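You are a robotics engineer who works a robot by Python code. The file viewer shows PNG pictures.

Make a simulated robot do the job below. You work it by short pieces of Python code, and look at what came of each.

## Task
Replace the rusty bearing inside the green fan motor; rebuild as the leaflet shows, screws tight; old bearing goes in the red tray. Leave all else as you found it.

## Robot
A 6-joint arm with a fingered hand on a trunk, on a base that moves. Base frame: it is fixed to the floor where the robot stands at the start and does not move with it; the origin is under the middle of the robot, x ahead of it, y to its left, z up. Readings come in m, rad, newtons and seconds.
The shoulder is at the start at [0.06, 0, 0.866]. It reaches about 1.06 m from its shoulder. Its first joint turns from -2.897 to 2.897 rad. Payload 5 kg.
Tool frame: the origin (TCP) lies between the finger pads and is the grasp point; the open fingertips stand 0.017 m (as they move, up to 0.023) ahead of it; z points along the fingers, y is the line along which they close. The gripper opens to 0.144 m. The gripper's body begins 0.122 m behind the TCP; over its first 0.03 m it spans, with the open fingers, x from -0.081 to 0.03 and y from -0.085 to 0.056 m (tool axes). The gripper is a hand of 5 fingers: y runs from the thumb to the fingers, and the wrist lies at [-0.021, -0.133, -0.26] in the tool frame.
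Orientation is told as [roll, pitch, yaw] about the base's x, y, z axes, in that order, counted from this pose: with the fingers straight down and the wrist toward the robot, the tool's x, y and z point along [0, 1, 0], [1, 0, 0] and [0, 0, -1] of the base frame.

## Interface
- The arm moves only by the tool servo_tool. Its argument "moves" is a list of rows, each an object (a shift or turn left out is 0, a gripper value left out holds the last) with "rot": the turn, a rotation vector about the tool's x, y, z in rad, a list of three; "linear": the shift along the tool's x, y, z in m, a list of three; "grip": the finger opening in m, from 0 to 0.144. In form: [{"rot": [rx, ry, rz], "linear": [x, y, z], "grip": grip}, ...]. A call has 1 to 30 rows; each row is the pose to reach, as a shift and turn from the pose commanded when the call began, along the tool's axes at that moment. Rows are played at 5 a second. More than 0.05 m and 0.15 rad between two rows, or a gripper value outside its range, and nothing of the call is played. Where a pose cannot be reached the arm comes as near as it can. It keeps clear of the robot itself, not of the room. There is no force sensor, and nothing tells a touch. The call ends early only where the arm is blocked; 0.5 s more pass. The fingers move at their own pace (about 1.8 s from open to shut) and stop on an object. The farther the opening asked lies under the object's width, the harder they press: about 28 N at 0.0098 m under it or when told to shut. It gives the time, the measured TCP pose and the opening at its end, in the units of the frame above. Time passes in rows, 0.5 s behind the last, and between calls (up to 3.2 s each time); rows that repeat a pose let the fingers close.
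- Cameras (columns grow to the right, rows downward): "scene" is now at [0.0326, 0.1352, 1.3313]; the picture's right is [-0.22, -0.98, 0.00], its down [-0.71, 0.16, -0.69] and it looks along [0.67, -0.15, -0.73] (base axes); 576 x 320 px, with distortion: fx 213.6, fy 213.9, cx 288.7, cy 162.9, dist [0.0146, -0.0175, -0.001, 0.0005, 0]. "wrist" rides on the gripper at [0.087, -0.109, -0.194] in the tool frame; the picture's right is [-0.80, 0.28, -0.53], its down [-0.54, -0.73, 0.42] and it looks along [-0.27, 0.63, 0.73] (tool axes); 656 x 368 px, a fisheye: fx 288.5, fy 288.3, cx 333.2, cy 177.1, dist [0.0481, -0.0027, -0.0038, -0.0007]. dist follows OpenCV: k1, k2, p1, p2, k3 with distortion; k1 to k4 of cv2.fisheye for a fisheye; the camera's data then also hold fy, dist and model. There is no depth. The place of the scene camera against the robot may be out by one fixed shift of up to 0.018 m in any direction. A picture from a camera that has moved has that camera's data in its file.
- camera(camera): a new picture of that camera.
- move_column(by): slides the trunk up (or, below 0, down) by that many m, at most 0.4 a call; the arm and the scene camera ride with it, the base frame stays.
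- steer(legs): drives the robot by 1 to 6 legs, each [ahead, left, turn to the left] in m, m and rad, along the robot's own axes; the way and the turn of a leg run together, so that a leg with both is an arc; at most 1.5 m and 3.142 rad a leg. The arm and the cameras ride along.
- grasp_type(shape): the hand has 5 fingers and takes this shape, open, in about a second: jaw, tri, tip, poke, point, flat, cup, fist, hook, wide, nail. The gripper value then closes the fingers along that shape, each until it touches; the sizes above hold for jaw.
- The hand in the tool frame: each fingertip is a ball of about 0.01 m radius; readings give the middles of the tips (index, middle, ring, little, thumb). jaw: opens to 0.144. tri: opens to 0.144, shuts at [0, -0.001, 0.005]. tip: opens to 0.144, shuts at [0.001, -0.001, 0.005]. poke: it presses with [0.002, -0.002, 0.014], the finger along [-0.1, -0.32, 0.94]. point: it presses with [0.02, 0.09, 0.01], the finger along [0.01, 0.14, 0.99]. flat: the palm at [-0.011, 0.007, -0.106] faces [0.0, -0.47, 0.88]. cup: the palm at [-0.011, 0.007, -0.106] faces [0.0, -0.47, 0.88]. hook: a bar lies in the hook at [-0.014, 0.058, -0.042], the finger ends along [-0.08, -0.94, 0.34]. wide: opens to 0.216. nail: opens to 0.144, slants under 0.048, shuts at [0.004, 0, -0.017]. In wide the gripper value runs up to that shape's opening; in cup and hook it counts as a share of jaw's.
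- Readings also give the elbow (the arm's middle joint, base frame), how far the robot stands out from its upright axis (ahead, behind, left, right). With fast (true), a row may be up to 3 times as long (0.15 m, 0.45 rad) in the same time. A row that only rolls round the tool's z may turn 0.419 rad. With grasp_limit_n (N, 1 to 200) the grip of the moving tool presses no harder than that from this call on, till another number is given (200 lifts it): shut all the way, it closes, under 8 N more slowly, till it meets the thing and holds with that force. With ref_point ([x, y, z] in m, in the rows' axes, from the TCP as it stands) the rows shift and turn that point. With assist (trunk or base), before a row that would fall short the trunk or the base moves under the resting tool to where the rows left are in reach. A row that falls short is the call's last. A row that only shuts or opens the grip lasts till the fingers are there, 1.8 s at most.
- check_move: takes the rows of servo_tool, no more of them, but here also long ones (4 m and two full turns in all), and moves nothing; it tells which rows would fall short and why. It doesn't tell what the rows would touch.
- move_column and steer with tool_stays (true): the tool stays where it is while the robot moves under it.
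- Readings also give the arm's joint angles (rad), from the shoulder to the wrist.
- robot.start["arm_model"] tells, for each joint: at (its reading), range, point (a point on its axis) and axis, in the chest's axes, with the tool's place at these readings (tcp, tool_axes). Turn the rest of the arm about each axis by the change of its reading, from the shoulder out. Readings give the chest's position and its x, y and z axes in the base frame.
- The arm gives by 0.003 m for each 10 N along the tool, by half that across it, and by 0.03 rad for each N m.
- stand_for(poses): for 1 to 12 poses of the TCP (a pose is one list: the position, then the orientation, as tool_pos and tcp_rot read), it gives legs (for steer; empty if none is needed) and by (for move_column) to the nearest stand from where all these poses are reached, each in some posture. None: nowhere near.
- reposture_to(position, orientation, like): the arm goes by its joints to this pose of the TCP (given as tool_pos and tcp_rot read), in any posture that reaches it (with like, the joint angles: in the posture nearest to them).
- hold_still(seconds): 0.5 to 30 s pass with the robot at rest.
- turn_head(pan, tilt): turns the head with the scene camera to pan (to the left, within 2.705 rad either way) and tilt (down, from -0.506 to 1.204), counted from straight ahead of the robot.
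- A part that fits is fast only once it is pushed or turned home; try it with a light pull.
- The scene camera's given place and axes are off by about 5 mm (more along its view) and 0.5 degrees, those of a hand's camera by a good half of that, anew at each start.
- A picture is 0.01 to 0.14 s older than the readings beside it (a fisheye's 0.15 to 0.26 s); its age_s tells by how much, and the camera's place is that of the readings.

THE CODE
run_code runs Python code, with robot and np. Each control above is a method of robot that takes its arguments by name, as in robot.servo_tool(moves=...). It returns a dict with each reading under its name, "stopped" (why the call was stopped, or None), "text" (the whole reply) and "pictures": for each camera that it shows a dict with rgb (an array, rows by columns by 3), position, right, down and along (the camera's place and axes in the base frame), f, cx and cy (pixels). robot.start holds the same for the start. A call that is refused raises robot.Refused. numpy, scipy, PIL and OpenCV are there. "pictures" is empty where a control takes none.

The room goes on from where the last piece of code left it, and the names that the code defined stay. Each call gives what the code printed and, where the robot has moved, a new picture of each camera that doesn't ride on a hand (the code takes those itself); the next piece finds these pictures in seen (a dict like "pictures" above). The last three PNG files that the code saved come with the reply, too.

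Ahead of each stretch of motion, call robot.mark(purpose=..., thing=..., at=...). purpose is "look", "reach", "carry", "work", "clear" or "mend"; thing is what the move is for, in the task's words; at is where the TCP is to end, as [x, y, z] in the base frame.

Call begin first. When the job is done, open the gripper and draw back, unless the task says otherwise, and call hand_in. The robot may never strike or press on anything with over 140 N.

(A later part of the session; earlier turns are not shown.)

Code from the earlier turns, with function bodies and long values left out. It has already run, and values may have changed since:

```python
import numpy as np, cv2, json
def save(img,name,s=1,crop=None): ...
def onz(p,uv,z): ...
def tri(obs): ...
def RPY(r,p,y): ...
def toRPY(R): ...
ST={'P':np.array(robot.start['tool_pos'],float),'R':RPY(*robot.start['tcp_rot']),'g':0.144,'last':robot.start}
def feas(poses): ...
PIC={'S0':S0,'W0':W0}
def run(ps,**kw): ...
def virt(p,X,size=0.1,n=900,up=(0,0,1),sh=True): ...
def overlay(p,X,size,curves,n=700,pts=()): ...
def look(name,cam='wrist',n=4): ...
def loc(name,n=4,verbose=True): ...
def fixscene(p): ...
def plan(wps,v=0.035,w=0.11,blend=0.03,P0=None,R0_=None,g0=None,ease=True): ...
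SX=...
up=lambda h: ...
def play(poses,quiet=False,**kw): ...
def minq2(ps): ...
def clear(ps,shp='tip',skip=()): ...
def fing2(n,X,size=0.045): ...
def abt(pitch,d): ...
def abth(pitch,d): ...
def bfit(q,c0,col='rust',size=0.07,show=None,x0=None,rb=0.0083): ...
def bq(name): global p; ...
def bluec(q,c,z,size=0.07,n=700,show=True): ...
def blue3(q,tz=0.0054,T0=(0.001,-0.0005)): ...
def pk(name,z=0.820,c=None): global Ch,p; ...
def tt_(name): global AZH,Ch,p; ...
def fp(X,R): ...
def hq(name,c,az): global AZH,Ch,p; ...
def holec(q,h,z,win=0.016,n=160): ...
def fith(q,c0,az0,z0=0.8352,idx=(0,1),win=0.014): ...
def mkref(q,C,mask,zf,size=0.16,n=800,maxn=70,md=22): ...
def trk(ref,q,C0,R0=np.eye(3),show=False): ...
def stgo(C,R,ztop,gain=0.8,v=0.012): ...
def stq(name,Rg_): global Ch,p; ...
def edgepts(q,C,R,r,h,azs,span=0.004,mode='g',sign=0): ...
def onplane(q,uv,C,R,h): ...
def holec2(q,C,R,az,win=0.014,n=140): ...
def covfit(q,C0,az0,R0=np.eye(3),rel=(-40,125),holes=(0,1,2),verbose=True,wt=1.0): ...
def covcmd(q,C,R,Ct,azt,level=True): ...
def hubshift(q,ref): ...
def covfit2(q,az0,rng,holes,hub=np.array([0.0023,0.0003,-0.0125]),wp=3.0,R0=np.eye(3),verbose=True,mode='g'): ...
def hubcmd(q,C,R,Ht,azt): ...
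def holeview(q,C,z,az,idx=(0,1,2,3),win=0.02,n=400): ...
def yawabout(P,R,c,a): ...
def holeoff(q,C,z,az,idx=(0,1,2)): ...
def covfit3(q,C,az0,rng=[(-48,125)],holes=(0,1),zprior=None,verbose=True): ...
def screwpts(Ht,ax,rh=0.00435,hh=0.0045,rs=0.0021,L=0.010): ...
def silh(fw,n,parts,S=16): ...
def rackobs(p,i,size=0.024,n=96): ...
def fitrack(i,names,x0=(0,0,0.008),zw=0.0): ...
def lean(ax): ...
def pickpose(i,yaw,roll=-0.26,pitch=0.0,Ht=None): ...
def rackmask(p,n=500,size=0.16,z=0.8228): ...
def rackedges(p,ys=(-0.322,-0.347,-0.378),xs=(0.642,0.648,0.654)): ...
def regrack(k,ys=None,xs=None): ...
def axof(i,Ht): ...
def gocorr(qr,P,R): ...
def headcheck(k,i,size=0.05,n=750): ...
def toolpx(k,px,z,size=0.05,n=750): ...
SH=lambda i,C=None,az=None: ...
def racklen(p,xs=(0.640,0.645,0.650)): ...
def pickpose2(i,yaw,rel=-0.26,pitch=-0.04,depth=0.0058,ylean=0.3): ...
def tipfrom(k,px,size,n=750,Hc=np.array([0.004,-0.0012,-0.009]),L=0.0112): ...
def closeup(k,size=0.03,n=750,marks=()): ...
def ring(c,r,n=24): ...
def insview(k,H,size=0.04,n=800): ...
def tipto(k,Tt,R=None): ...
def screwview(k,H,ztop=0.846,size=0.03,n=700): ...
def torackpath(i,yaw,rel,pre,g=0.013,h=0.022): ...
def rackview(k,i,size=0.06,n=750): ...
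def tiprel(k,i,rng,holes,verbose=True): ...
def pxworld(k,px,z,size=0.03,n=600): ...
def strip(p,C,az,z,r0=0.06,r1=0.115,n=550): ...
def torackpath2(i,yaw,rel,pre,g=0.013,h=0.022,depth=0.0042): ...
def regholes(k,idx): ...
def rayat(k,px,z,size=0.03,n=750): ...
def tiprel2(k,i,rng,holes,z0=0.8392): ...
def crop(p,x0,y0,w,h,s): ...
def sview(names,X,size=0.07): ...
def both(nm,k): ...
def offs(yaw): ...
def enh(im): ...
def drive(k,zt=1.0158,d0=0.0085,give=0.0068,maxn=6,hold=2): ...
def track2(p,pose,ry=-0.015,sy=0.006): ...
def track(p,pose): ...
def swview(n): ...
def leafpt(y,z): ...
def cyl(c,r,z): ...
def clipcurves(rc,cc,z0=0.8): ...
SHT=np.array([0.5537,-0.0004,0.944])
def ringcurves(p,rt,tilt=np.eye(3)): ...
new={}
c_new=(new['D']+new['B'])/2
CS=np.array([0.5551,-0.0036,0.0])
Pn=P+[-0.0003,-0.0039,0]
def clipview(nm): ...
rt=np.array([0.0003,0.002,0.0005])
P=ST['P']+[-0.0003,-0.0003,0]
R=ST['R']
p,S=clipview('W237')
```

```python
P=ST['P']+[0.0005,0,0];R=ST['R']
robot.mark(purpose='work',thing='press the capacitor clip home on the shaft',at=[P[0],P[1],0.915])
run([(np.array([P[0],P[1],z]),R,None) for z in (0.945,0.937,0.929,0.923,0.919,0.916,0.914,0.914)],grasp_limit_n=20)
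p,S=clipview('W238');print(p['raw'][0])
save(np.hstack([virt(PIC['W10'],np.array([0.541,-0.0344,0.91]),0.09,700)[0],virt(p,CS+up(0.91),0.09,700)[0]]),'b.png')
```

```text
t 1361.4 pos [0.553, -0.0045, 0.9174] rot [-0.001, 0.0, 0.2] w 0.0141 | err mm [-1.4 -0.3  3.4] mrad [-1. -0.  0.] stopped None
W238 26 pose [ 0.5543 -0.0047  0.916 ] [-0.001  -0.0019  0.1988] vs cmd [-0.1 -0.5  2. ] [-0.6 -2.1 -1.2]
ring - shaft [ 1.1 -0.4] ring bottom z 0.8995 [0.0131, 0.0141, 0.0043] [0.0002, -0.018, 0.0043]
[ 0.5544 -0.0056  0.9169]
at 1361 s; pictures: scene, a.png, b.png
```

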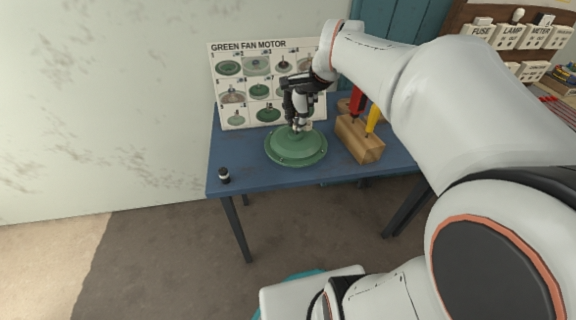

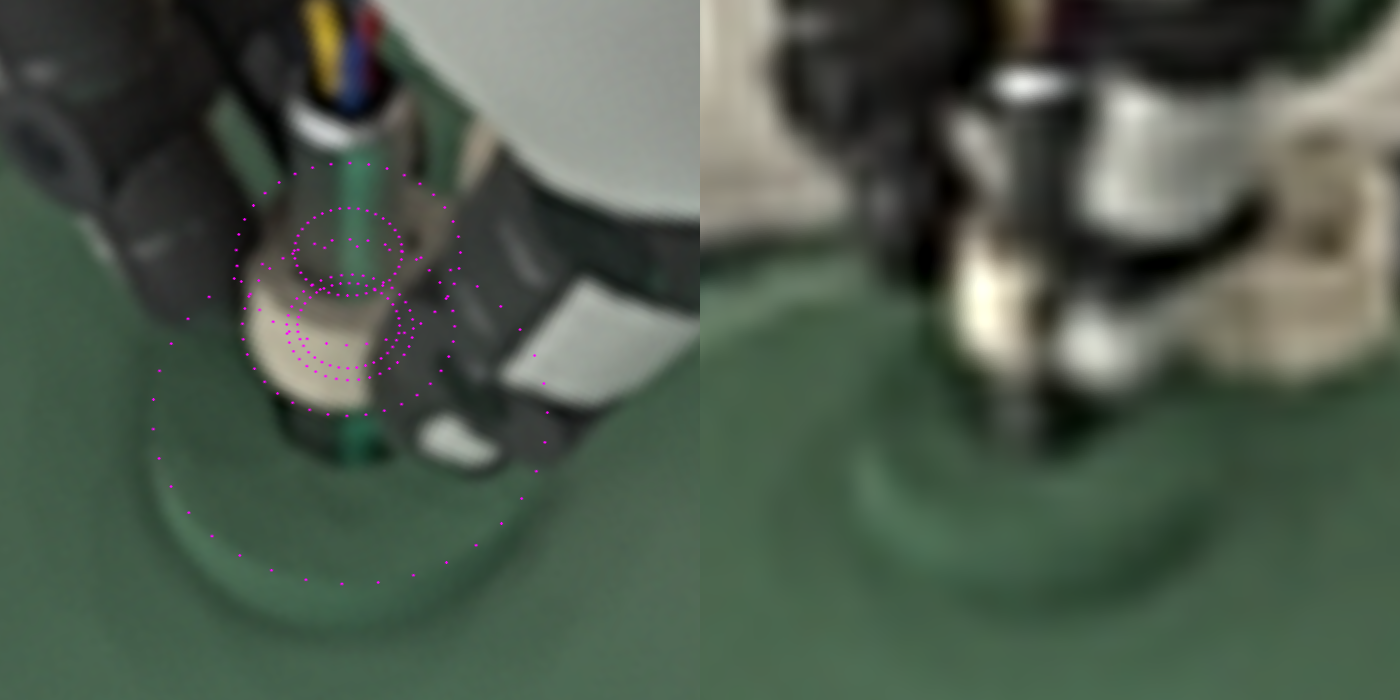

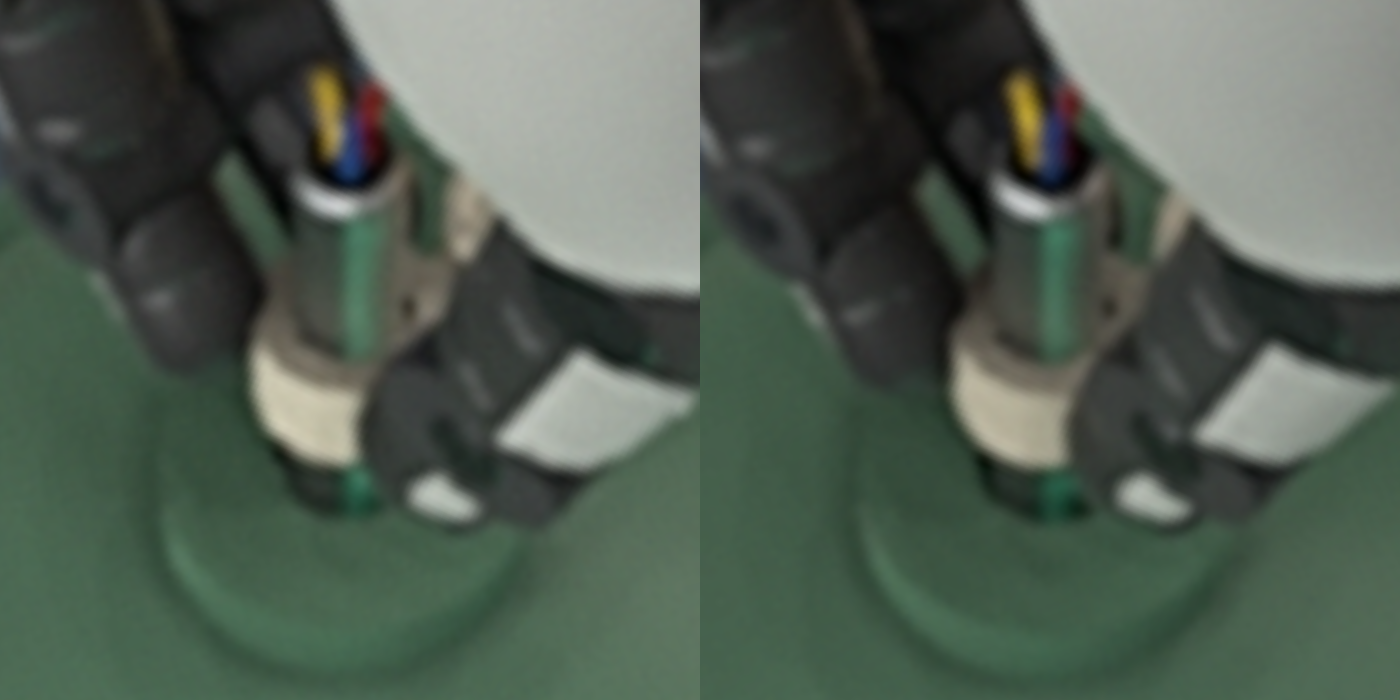

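```python
P=ST['P'].copy();R=ST['R']
run([(np.array([P[0],P[1],z]),R,None) for z in (0.917,0.9195,0.9208)],grasp_limit_n=20)
p=loc('W239',8);print(p['raw'][0],ST['last']['fingertips'])
save(np.hstack([virt(PIC['W238'],CS+up(0.91),0.09,700)[0],virt(p,CS+up(0.91),0.09,700)[0]]),'b.png')
```

```text
t 1362.5 pos [0.5533, -0.0048, 0.9171] rot [0.0, 0.006, 0.2] w 0.0133 | err mm [-1.1 -0.6 -3.7] mrad [-1.  6.  0.] stopped None
W239 26 pose [ 0.5544 -0.0049  0.9175] [0.0004 0.0027 0.1983] vs cmd [-0.  -0.7 -3.3] [-0.2  2.8 -1.7]
[ 0.5541 -0.0058  0.9173] [[0.0119, 0.0151, 0.0051], [-0.0133, 0.0156, 0.0047], [-0.0358, -0.0068, -0.0929], [-0.0518, -0.008, -0.0997], [-0.0003, -0.0185, 0.0038]]
at 1362 s; pictures: scene, b.png
```

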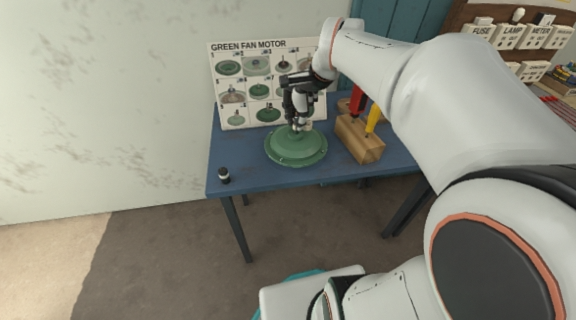

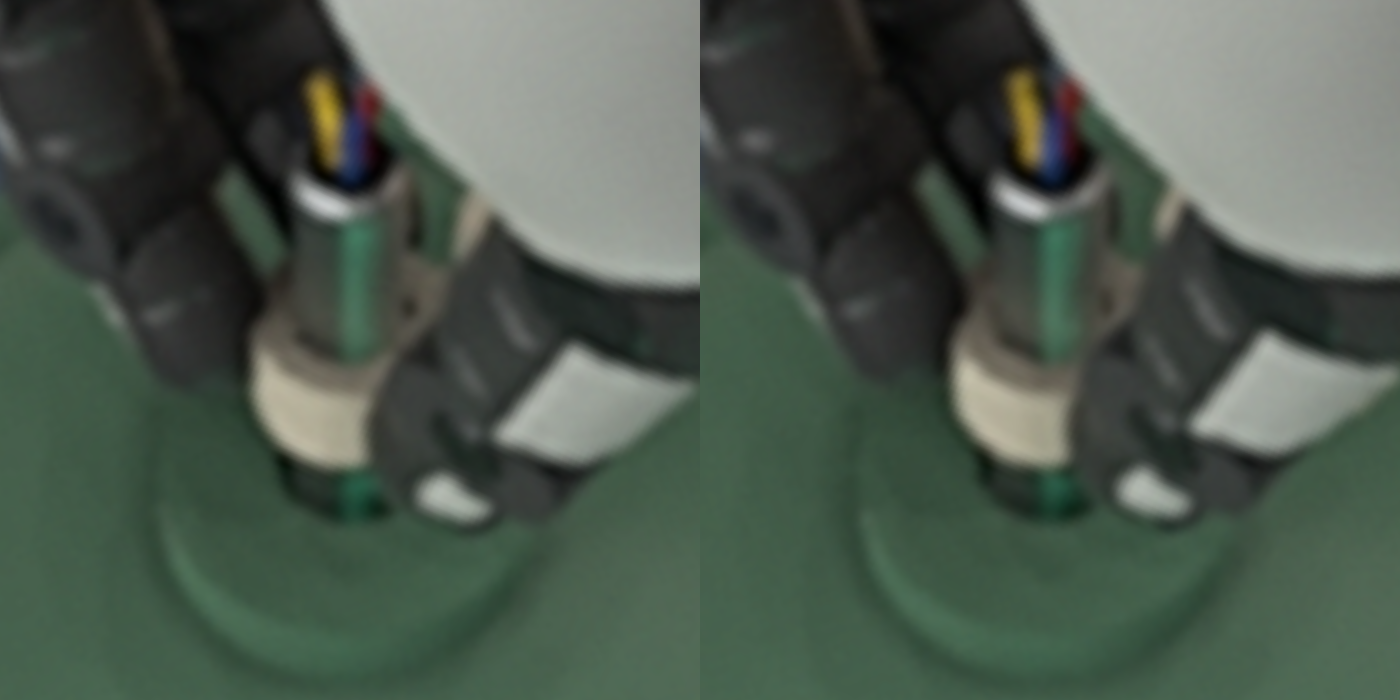

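```python
P=ST['P'].copy();R=ST['R'];P[2]=0.918
robot.mark(purpose='clear',thing='let go of the capacitor clip',at=[P[0],P[1],1.0])
play([(P,R,None),(P,R,0.04),(P,R,0.04),(P,R,0.04)],grasp_limit_n=20)
wps=[(P+up(0.055),R,0.046,0.022),(P+[-0.004,0.004,0.088],RPY(0,0,0.12),0.05,0.022)]
ps=plan(wps,blend=0.01,v=0.03,w=0.1);clear(ps,'tri',skip=('clip','leaf'))
run(ps)
p=loc('W240',8);S=fixscene(look('sW240','scene',10))
Y=CS+[-0.004,-0.02,0.92]
save(np.hstack([virt(p,Y,0.1,700)[0],virt(S,Y,0.1,700)[0]]),'a.png');save(p['rgb'],'b.png')
```

```text
t 1364.4 pos [0.5531, -0.0049, 0.9179] rot [-0.002, 0.001, 0.199] w 0.0408 | err mm [-1.3 -0.7 -0.1] mrad [-2.  1. -1.] stopped None
shaft 13 mm@0 [0, -31, 4]
t 1366.1 pos [0.5511, 0.0003, 1.0059] rot [0.0, 0.001, 0.123] w 0.0494 | err mm [ 0.7  0.5 -0.1] mrad [-0.  1.  3.] stopped None
W240 32 pose [ 0.5505 -0.0014  1.0052] [-0.0014 -0.0018  0.1222] vs cmd [ 0.1 -1.2 -0.8] [-1.2 -2.   2.2]
at 1366 s; pictures: scene, a.png, b.png
```

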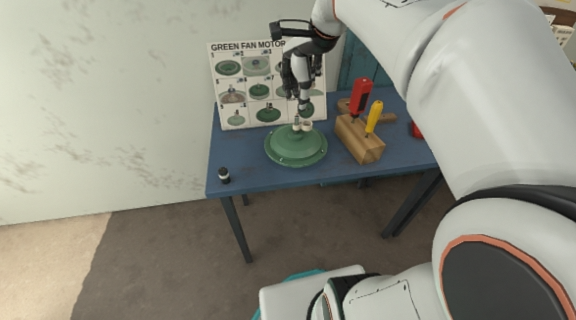

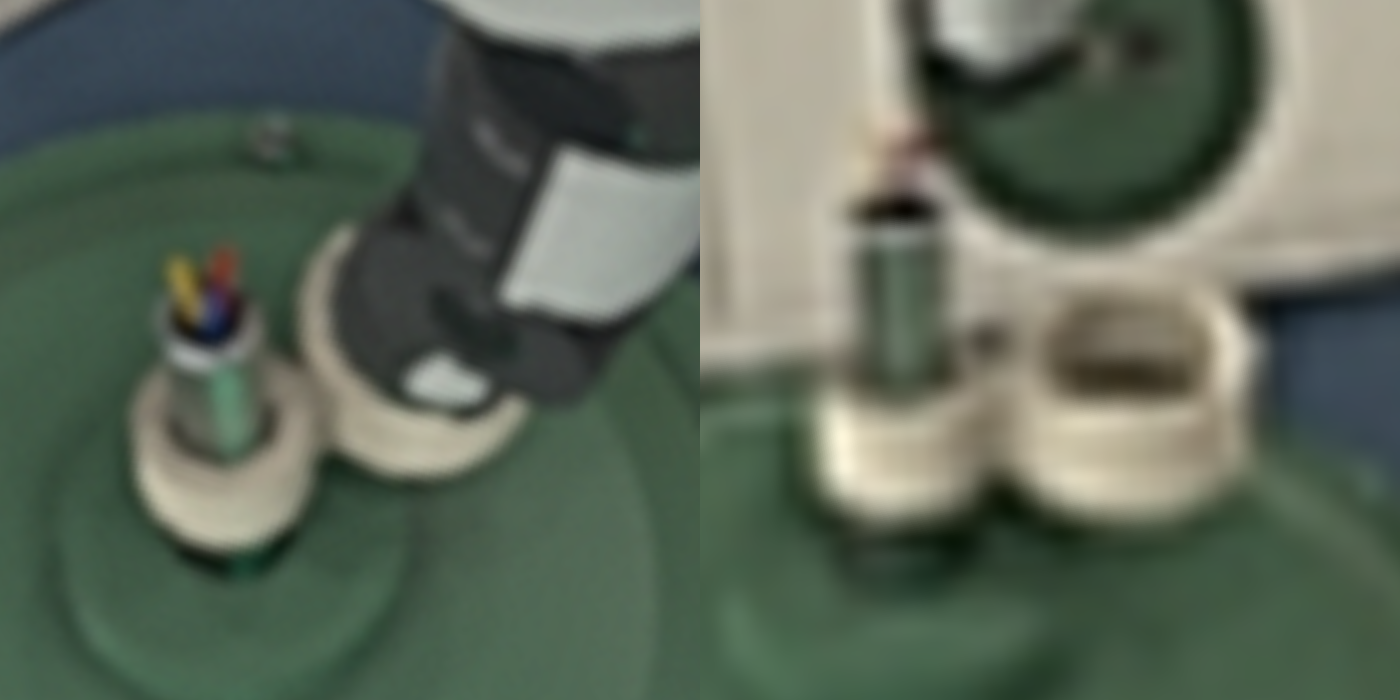

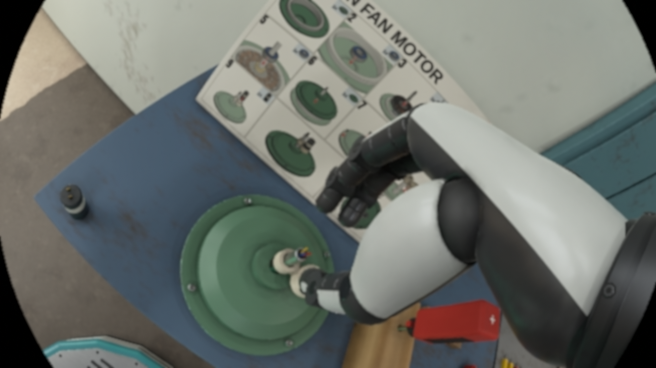

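```python
Yc=np.array([0.466,0.237,0.83])
save(np.hstack([overlay(PIC[n],Yc,0.09,[cyl(Yc,0.014,0.8),cyl(Yc,0.014,0.85)],500) for n in ['W232','W225','W240']]),'a.png')
def cupcurves(c,z0=0.901): return [cyl(c,0.0185,z0+0.021),cyl(c,0.0185,z0),cyl(c,0.0145,z0+0.021)]
cupO=np.array([0.535,-0.067,0]);cup=CS+0.0322*np.array([np.cos(np.radians(-101)),np.sin(np.radians(-101)),0])
def ringc(c): return [cyl(c,0.0135,0.917),cyl(c,0.0135,0.901),cyl(c,0.006,0.9425)]
save(np.hstack([overlay(PIC['W8'],cupO+[0,0.015,0.92],0.09,cupcurves(cupO)+ringc([0.541,-0.0344]),700),overlay(p,cup+[0,0.015,0.92],0.09,cupcurves(cup)+ringc(CS),700)]),'b.png')
print(cup,'pose' in PIC['W8'])
```

```text
[ 0.549  -0.0352  0.    ] True
at 1366 s; pictures: a.png, b.png
```

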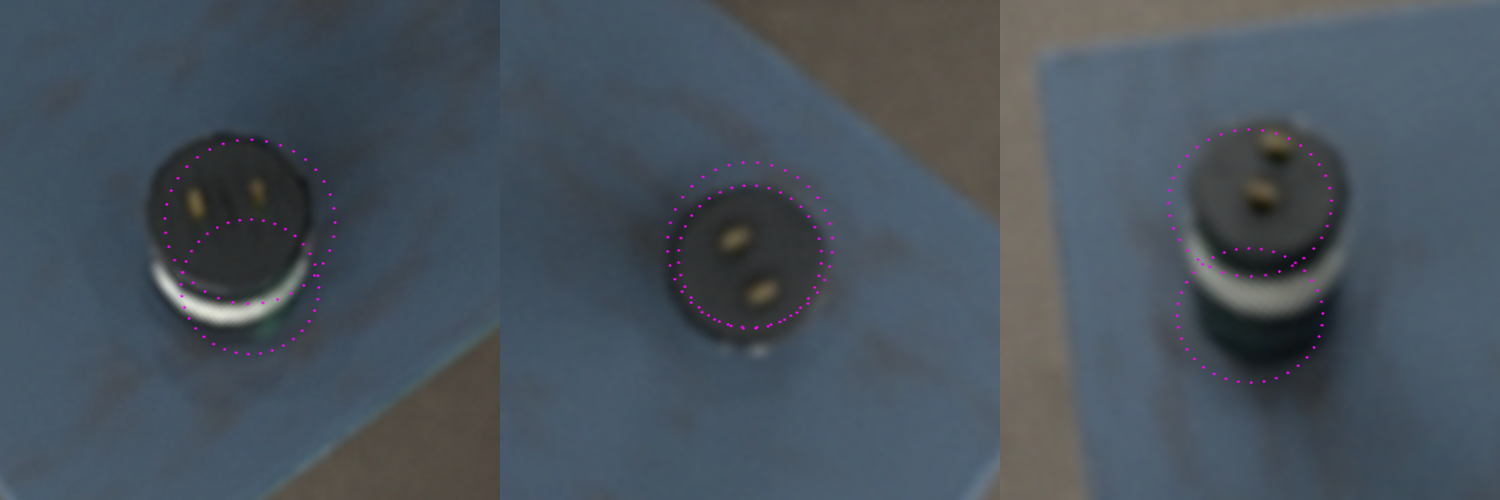

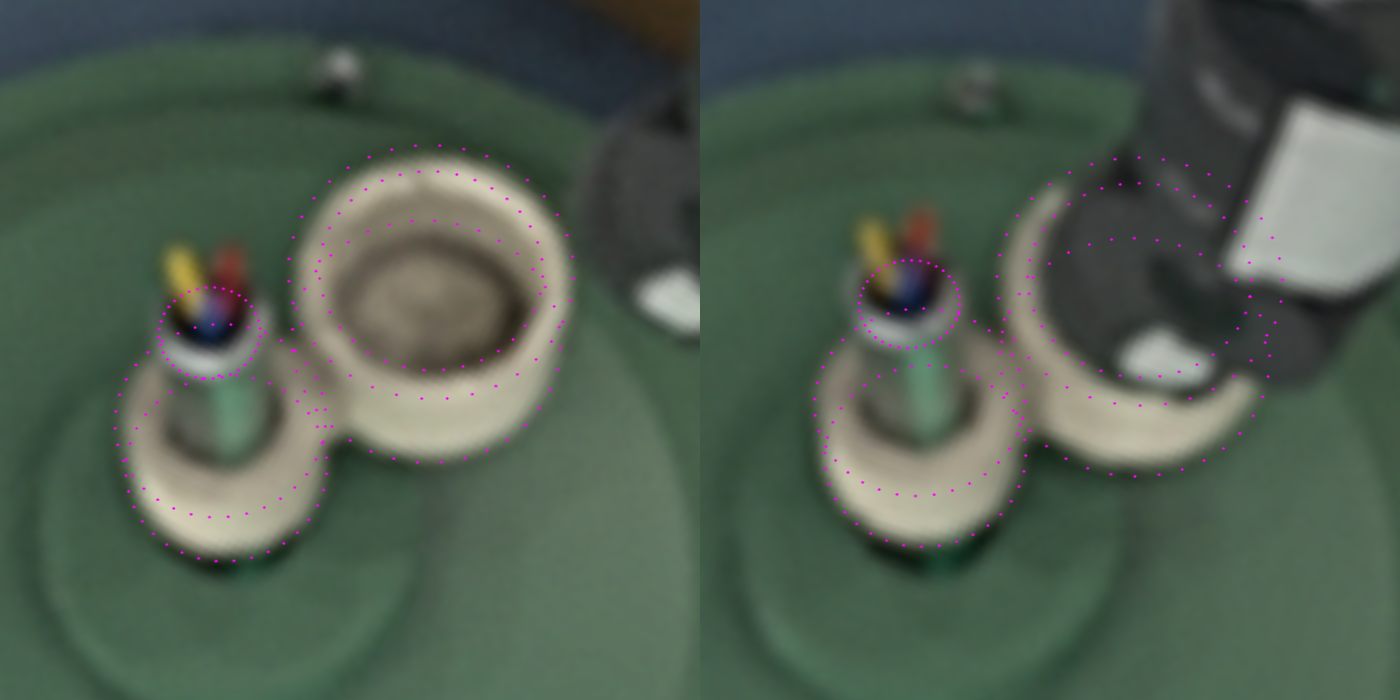

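```python
obs=[(PIC[n],virt(PIC[n],Yc,0.09,500)[1](*uv)) for n,uv in [('W232',(230,211)),('W225',(250,263)),('W240',(268,188))]]
Xc,e=tri(obs);print(Xc,e)
Rq=RPY(0,0,-0.5)
Pq=np.array([Xc[0],Xc[1],0.834])-Rq@np.array([0,0.002,0])+[0.001,0,0]
print(Pq)
wps=[(np.array([0.50,0.14,0.97]),RPY(0,0,-0.25),0.05),(Pq+up(0.075),Rq,0.05),(Pq,Rq,0.05,0.022)]
ps=plan(wps,blend=0.025,v=0.04,w=0.12);print(len(ps),feas(ps),minq2(ps));clear(ps,'tri',skip=('clip','leaf'))
for P_,R_,g_ in ps: print(np.round(P_,3),np.round(toRPY(R_)[2],2))
```

```text
[0.4691 0.2387 0.8507] [array([-0.1, -0. ]), array([ 0.2, -0.5]), array([-0.4,  0.2])]
[0.4683 0.2397 0.834 ]
13 (np.float64(6.219358762398792e-06), np.float64(0.09558596095187713), np.float64(0.28278050185556003), array([-0.7915, -0.0873,  0.    ,  2.0652, -1.0665,  1.2751,  1.2555])) -0.3269272673214634
shaft 32 mm@0 [-12, 36, 5]; table 19 mm@12 [0, -36, 4]; cap 10 mm@9 [0, -36, 4]
[0.543 0.02  1.001] 0.07
[0.531 0.054 0.992] -0.02
[0.519 0.088 0.983] -0.11
[0.506 0.122 0.975] -0.2
[0.495 0.154 0.961] -0.29
[0.486 0.185 0.942] -0.36
[0.476 0.216 0.924] -0.44
[0.47  0.234 0.907] -0.5
[0.468 0.24  0.884] -0.5
[0.468 0.24  0.864] -0.5
[0.468 0.24  0.843] -0.5
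[0.468 0.24  0.835] -0.5
[0.468 0.24  0.834] -0.5
at 1366 s; pictures: none, as the robot has not moved
```

```python
robot.mark(purpose='reach',thing='capacitor',at=Pq.tolist())
run(ps)
p=loc('W241',6)
CAP=np.array([Xc[0],Xc[1],0.8])
print('in tool',p['pose'][1].T@(CAP+up(0.034)-p['pose'][0])*1000)
save(np.hstack([overlay(p,CAP+up(0.03),0.1,[cyl(CAP,0.0135,0.8),cyl(CAP,0.0135,0.8507)],700),virt(PIC['W7'],CAP+up(0.03),0.1,700)[0]]),'a.png')
```

```text
t 1369.1 pos [0.4673, 0.2386, 0.8333] rot [-0.001, 0.001, -0.502] w 0.0494 | err mm [-1.  -1.1 -0.7] mrad [-0.  1. -2.] stopped None
W241 44 pose [0.4681 0.2382 0.8337] [-0.0009 -0.0003 -0.5024] vs cmd [-0.2 -1.5 -0.3] [-1.   0.2 -2.4]
in tool [ 0.9399  0.6001 -0.3197]
at 1369 s; pictures: scene, a.png
```

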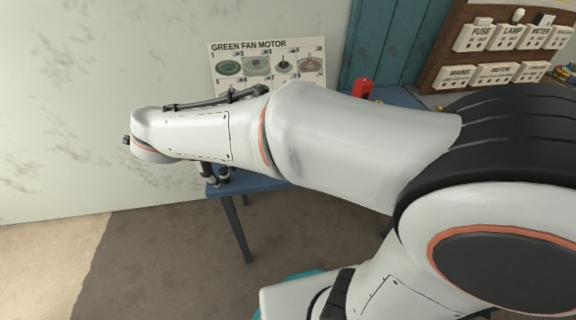

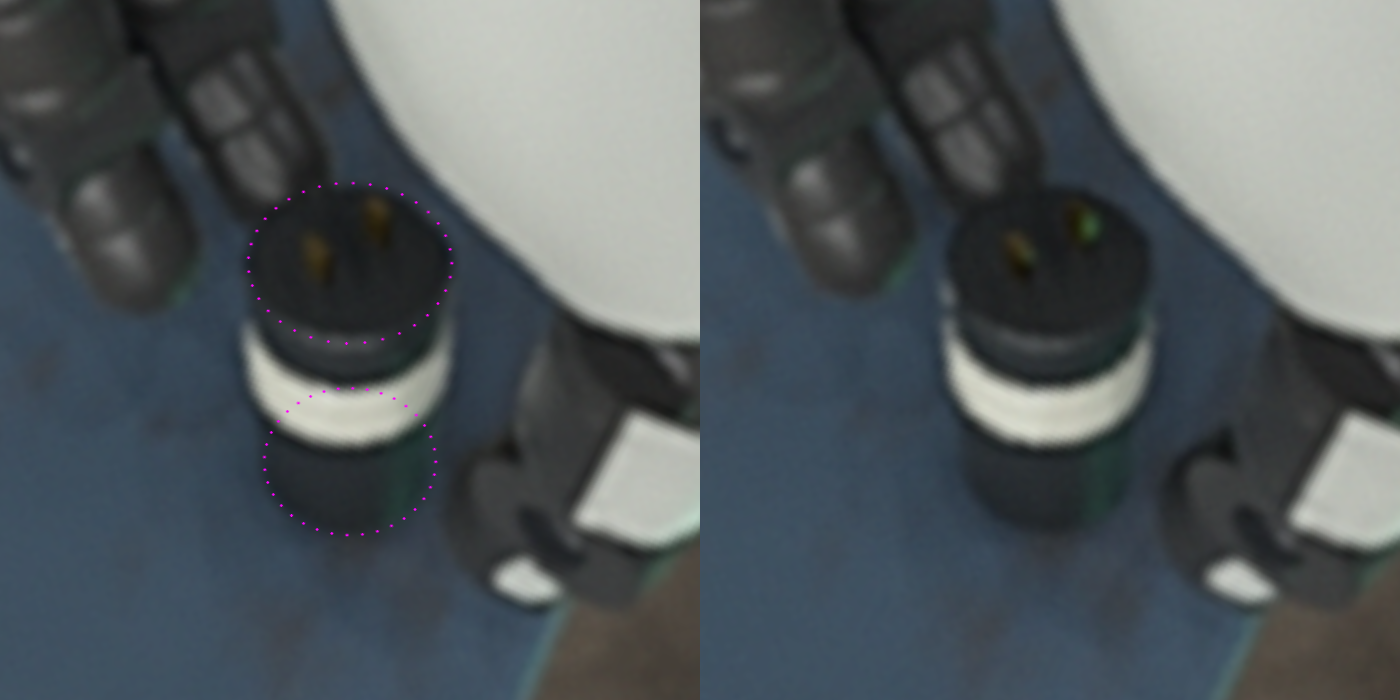

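```python
P=ST['P'].copy();R=ST['R']
play([(P,R,0.008)]*3,grasp_limit_n=22)
p=loc('W242',6);print(ST['last']['fingertips'])
cup=np.array([0.5500,-0.0355,0]);Rk=RPY(0,0,-0.16)
ct=np.array([0.0,0.0015,0.0])
Ph=cup+up(0.982)-Rk@ct+[0.001,0.0003,0]
wps=[(P+up(0.04),R,None,0.02),(np.array([0.48,0.14,0.96]),RPY(0,0,-0.35),None),(np.array([0.50,0.02,1.0]),RPY(0,0,-0.22),None),(np.array([0.525,-0.036,1.0]),Rk,None),(Ph,Rk,None,0.018)]
ps=plan(wps,blend=0.02,v=0.035,w=0.12);print(len(ps),feas(ps),minq2(ps));clear(ps,'tri',skip=('clip','leaf','cap'))
for P_,R_,g_ in ps: print(np.round(P_,3),np.round(toRPY(R_)[2],2),round(np.linalg.norm(P_[:2]-CS[:2])*1000))
save(np.hstack([overlay(p,CAP+up(0.03),0.1,[cyl(CAP,0.0135,0.8),cyl(CAP,0.0135,0.8507)],700),virt(PIC['W6'],PIC['W6']['tcp']-up(0.004),0.1,700)[0]]),'a.png')
```

```text
t 1371.0 pos [0.4672, 0.2385, 0.8335] rot [-0.001, 0.001, -0.502] w 0.0182 | err mm [-1.1 -1.2 -0.5] mrad [-0.  1. -2.] stopped None
W242 44 pose [0.4674 0.2387 0.8333] [-0.0007 -0.0003 -0.5024] vs cmd [-0.9 -1.  -0.7] [-0.8  0.1 -2.4]
[[0.0125, 0.0179, 0.0062], [-0.0126, 0.0164, 0.0049], [-0.0353, -0.0091, -0.0909], [-0.0526, -0.0091, -0.0988], [0.0, -0.0212, 0.0036]]
15 (np.float64(9.695592937105071e-06), np.float64(0.0945873917105938), np.float64(0.17691142511352229), array([ 0.0989, -0.2641,  0.    ,  1.8679, -0.3283,  1.0473, -0.2032])) -0.4015230303395422
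shaft 17 mm@14 [12, 14, 5]; table 31 mm@0 [0, -14, 4]
[0.468 0.24  0.846] -0.5 258
[0.469 0.238 0.868] -0.5 256
[0.47  0.225 0.887] -0.48 244
[0.473 0.199 0.909] -0.44 218
[0.476 0.173 0.932] -0.4 193
[0.479 0.146 0.954] -0.36 168
[0.484 0.116 0.968] -0.32 139
[0.489 0.084 0.979] -0.29 109
[0.495 0.051 0.99 ] -0.25 82
[0.502 0.019 0.999] -0.22 58
[ 0.515 -0.013  1.   ] -0.19 42
[ 0.527 -0.033  0.997] -0.16 40
[ 0.543 -0.035  0.987] -0.16 34
[ 0.549 -0.035  0.983] -0.16 32
[ 0.55  -0.035  0.982] -0.16 32
at 1371 s; pictures: scene, a.png
```

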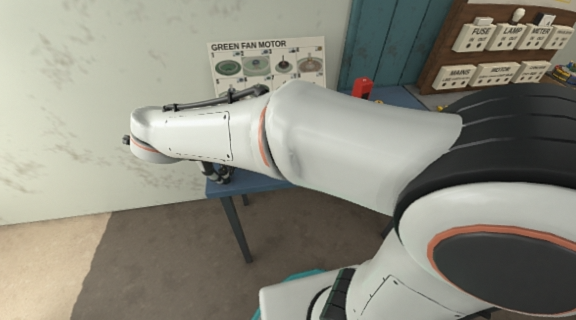

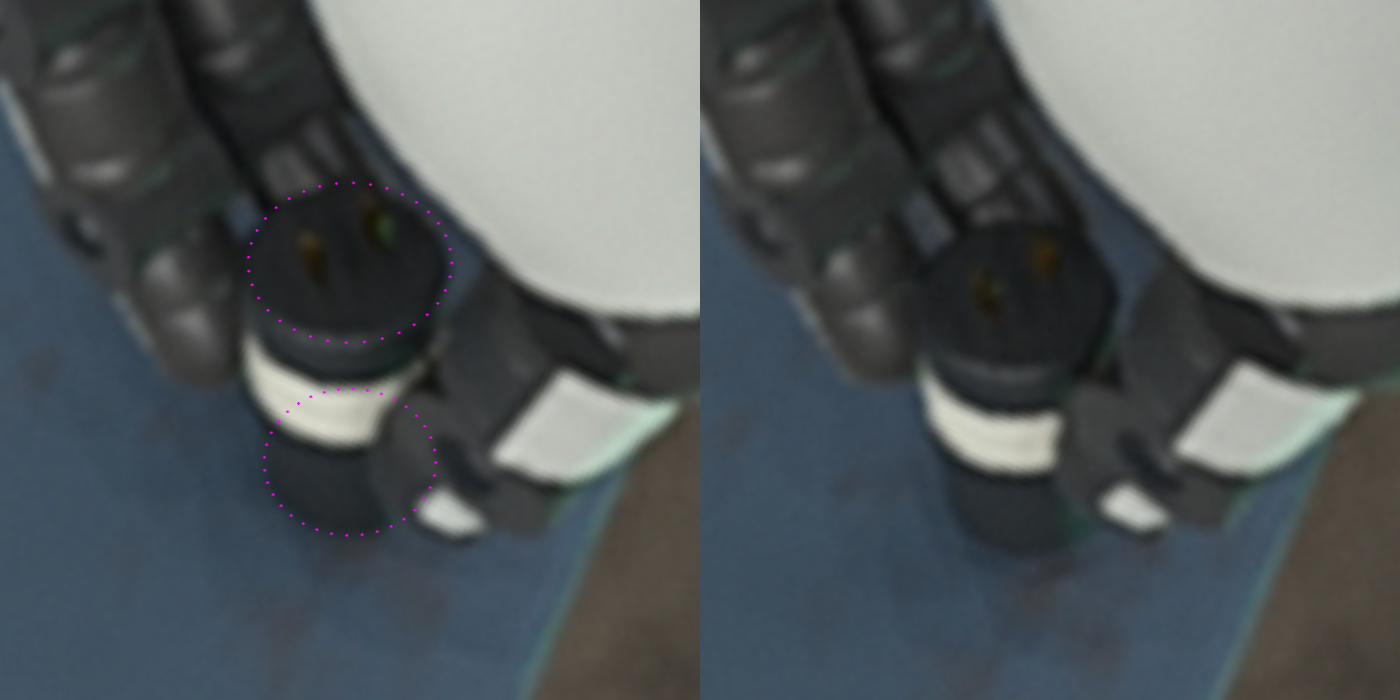

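```python
wps=[(P+up(0.04),R,None,0.02),(np.array([0.485,0.14,0.95]),RPY(0,0,-0.35),None),(np.array([0.502,0.02,0.985]),RPY(0,0,-0.22),None),(np.array([0.520,-0.038,0.988]),Rk,None),(Ph,Rk,None,0.018)]
ps=plan(wps,blend=0.02,v=0.035,w=0.12);print(len(ps),minq2(ps),min(np.linalg.norm(P_[:2]-CS[:2]) for P_,_,_ in ps));clear(ps,'tri',skip=('clip','leaf','cap'))
robot.mark(purpose='carry',thing="capacitor into the clip's cup",at=[Ph[0],Ph[1],0.938])
run(ps,grasp_limit_n=22)
q=PIC['W242'];ctop=q['pose'][1].T@(np.array([0.4688,0.2391,0.8507])-q['pose'][0]);print('cap top in tool',ctop*1000)
def capcurves(p):
    return [p['pose'][0]+(cyl((0,0),0.0135,dz)+ctop)@p['pose'][1].T for dz in (0,0.05)]
def capview(nm):
    p=loc(nm,8);S=fixscene(look('s'+nm,'scene',10))
    b=p['pose'][0]+p['pose'][1]@(ctop+[0,0,0.05]);print('bottom - cup',np.round((b-cup)[:2]*1000,1),'bottom z',round(b[2],4),[ST['last']['fingertips'][i] for i in (0,1,4)])
    Y=cup+[0.002,0.01,0.935]
    save(np.hstack([overlay(p,Y,0.09,capcurves(p)+cupcurves(cup)[:2]+ringc(CS),750),overlay(S,Y,0.1,[],750)]),'a.png');return p,S
p,S=capview('W243')
print([onz(PIC['W3'],np.array([[0,0]]),0.9)] and '')
save(np.hstack([overlay(PIC['W3'],cupO+[0.002,0.01,0.935],0.09,[cyl(cupO,0.0135,0.9547)]+cupcurves(cupO)[:2],750),virt(PIC['W5'],cupO+[0.002,0.01,0.935],0.09,750)[0]]),'b.png')
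```

```text
15 -0.3975402690238953 0.031854166687524825
shaft 17 mm@12 [12, 14, 5]; table 31 mm@0 [0, -14, 4]
t 1374.4 pos [0.5487, -0.0349, 0.9821] rot [0.001, 0.005, -0.162] w 0.0183 | err mm [-0.8  0.1  0.1] mrad [ 2.  5. -2.] stopped None
cap top in tool [  0.9735   1.0091 -17.3661]
W243 50 pose [ 0.5487 -0.0358  0.9823] [ 0.0009  0.0034 -0.1609] vs cmd [-0.8 -0.9  0.3] [ 1.4  3.2 -0.9]
bottom - cup [-0.3  0.5] bottom z 0.9496 [[0.0132, 0.018, 0.0061], [-0.0126, 0.0164, 0.0049], [0.0, -0.0212, 0.0036]]
at 1374 s; pictures: scene, a.png, b.png
```

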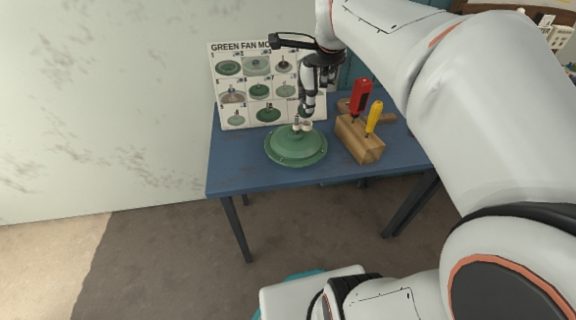

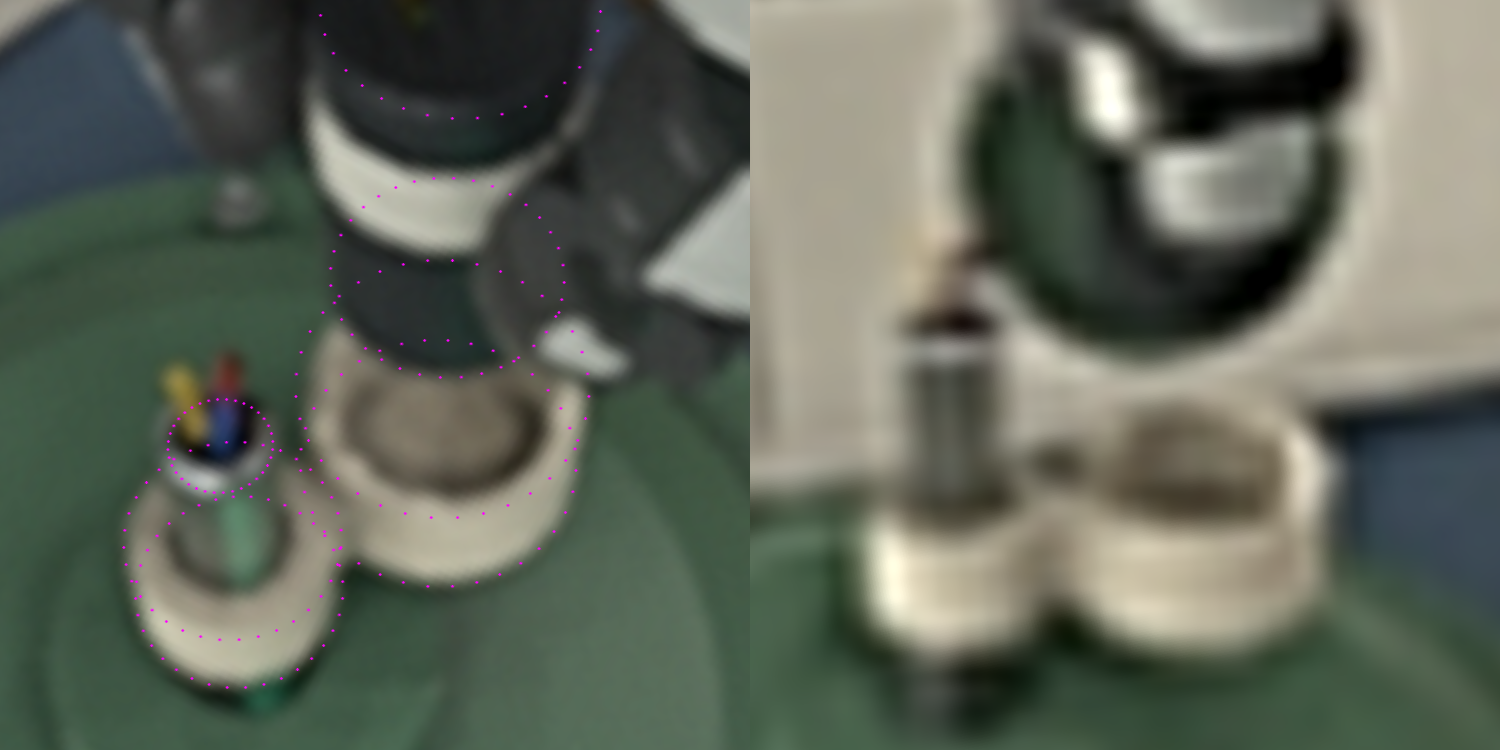

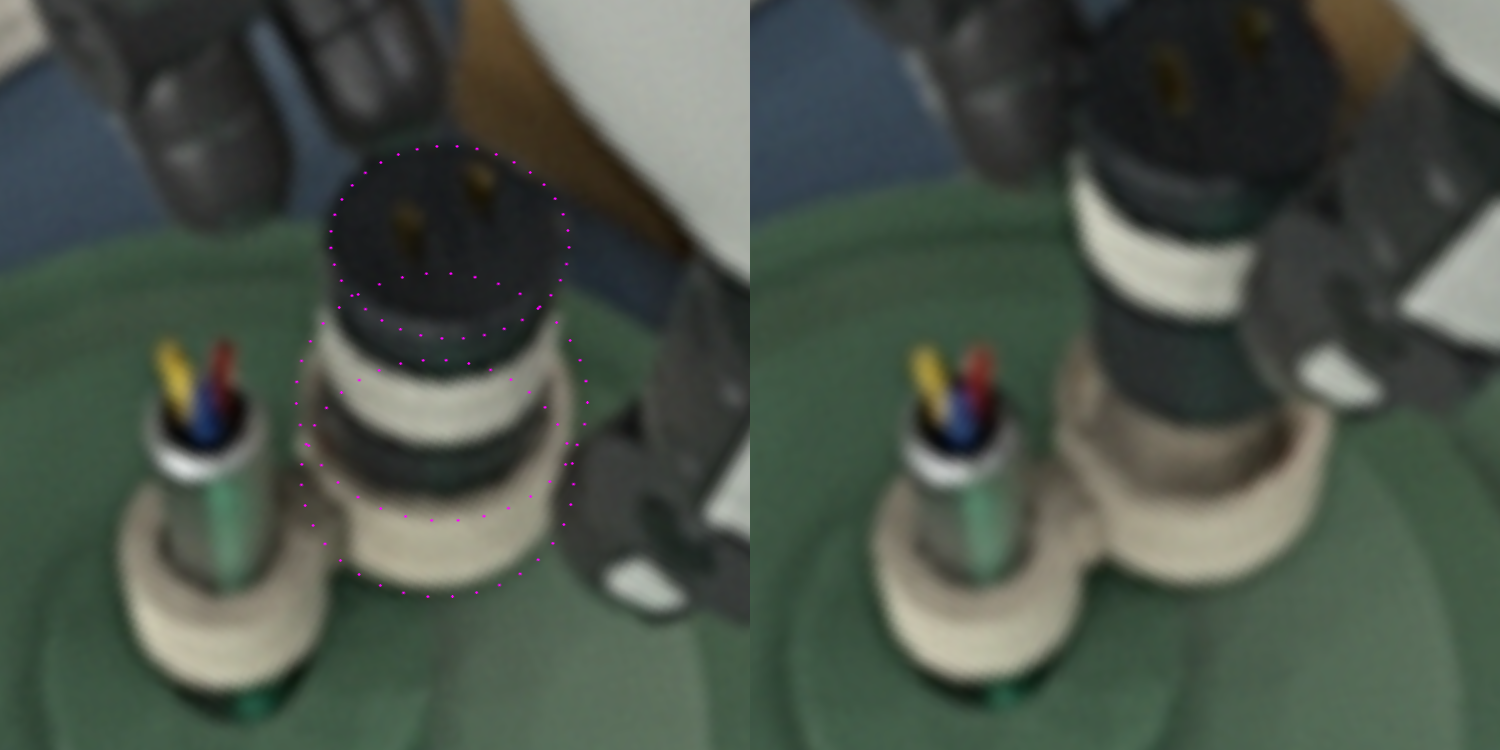

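```python
cup=np.array([0.5498,-0.036,0])
P=ST['P']+[0.0,-0.001,0];R=ST['R']
run([(P+up(-d),R,None) for d in (0.008,0.016,0.022,0.025)],grasp_limit_n=22)
p,S=capview('W244')
```

```text
t 1375.5 pos [0.5492, -0.0356, 0.9578] rot [0.001, 0.003, -0.162] w 0.0183 | err mm [-0.3  0.4  0.8] mrad [ 1.  3. -2.] stopped None
W244 48 pose [ 0.5495 -0.0367  0.957 ] [ 0.0008 -0.0002 -0.1617] vs cmd [-0.1 -0.7  0. ] [ 0.8 -0.3 -1.7]
bottom - cup [0.7 0.1] bottom z 0.9244 [[0.0132, 0.018, 0.0061], [-0.0126, 0.0164, 0.0049], [0.0, -0.0212, 0.0036]]
at 1376 s; pictures: scene, a.png
```

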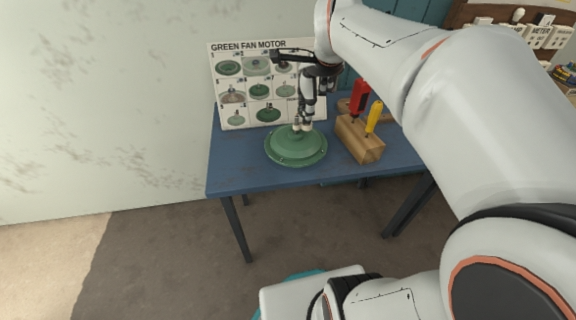

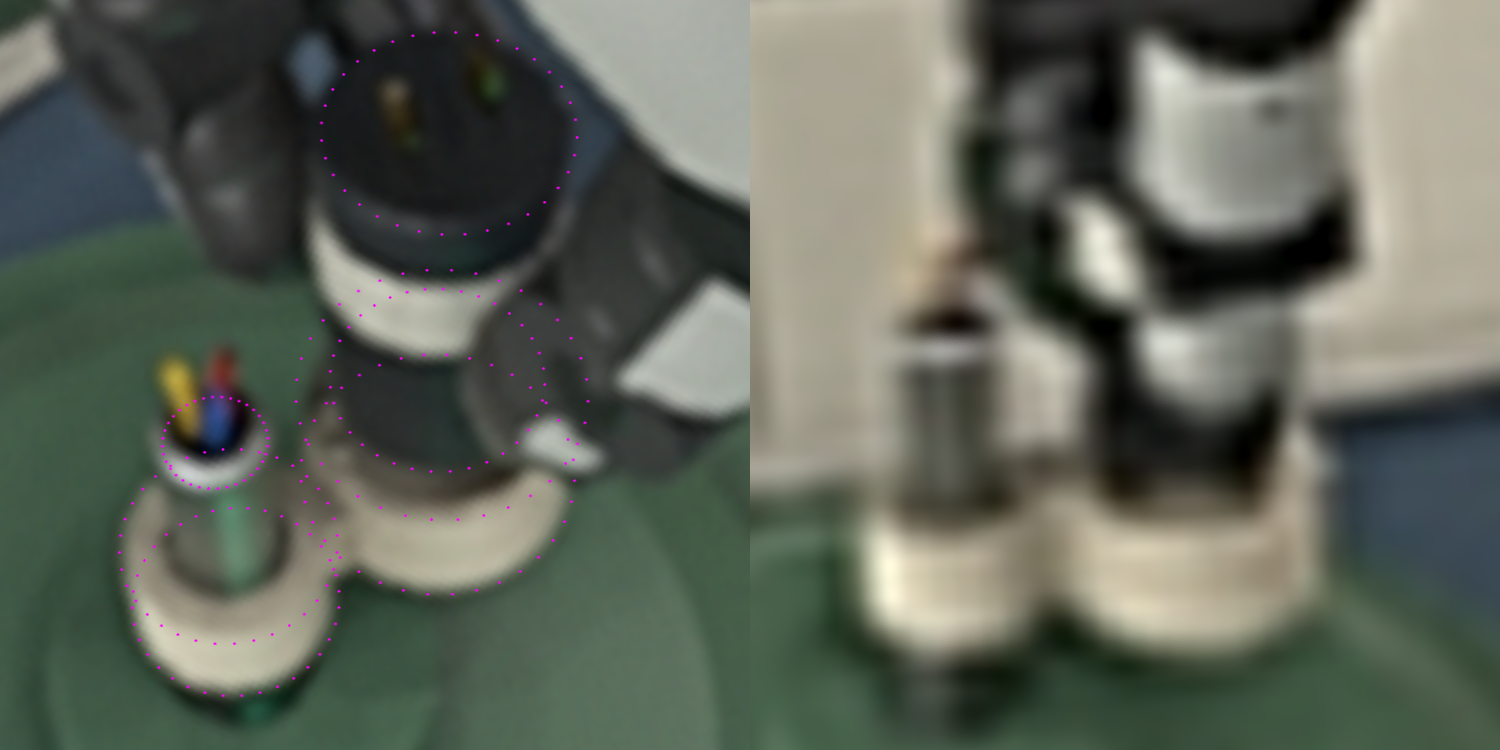

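```python
P=ST['P']+[-0.0006,-0.0005,0];R=ST['R']
robot.mark(purpose='work',thing="press the capacitor home in the clip's cup",at=[P[0],P[1],0.936])
r=run([(np.array([P[0],P[1],z]),R,None) for z in (0.954,0.951,0.948,0.945,0.941,0.938,0.9355,0.9345,0.9345)],grasp_limit_n=22)
p,S=capview('W245');print(p['raw'][0])
save(np.hstack([overlay(PIC['W4'],cupO+[0.002,0.01,0.935],0.09,[cyl(cupO,0.0135,0.9555)]+cupcurves(cupO)[:2],750),overlay(p,cup+[0.002,0.01,0.935],0.09,[cyl(cup,0.0135,0.9555)]+cupcurves(cup)[:2],750)]),'b.png')
```

```text
t 1377.6 pos [0.5492, -0.0394, 0.9371] rot [-0.001, 0.0, -0.162] w 0.0182 | err mm [ 0.3 -2.9  2.6] mrad [-1.  0. -2.] stopped None
W245 48 pose [ 0.5488 -0.038   0.9371] [ 0.0002 -0.0036 -0.1607] vs cmd [-0.1 -1.5  2.6] [-0.4 -3.6 -0.7]
bottom - cup [ 0.2 -1.2] bottom z 0.9044 [[0.0132, 0.018, 0.0061], [-0.0126, 0.0164, 0.0049], [0.0, -0.0212, 0.0036]]
[ 0.5504 -0.0385  0.9364]
at 1378 s; pictures: scene, a.png, b.png
```

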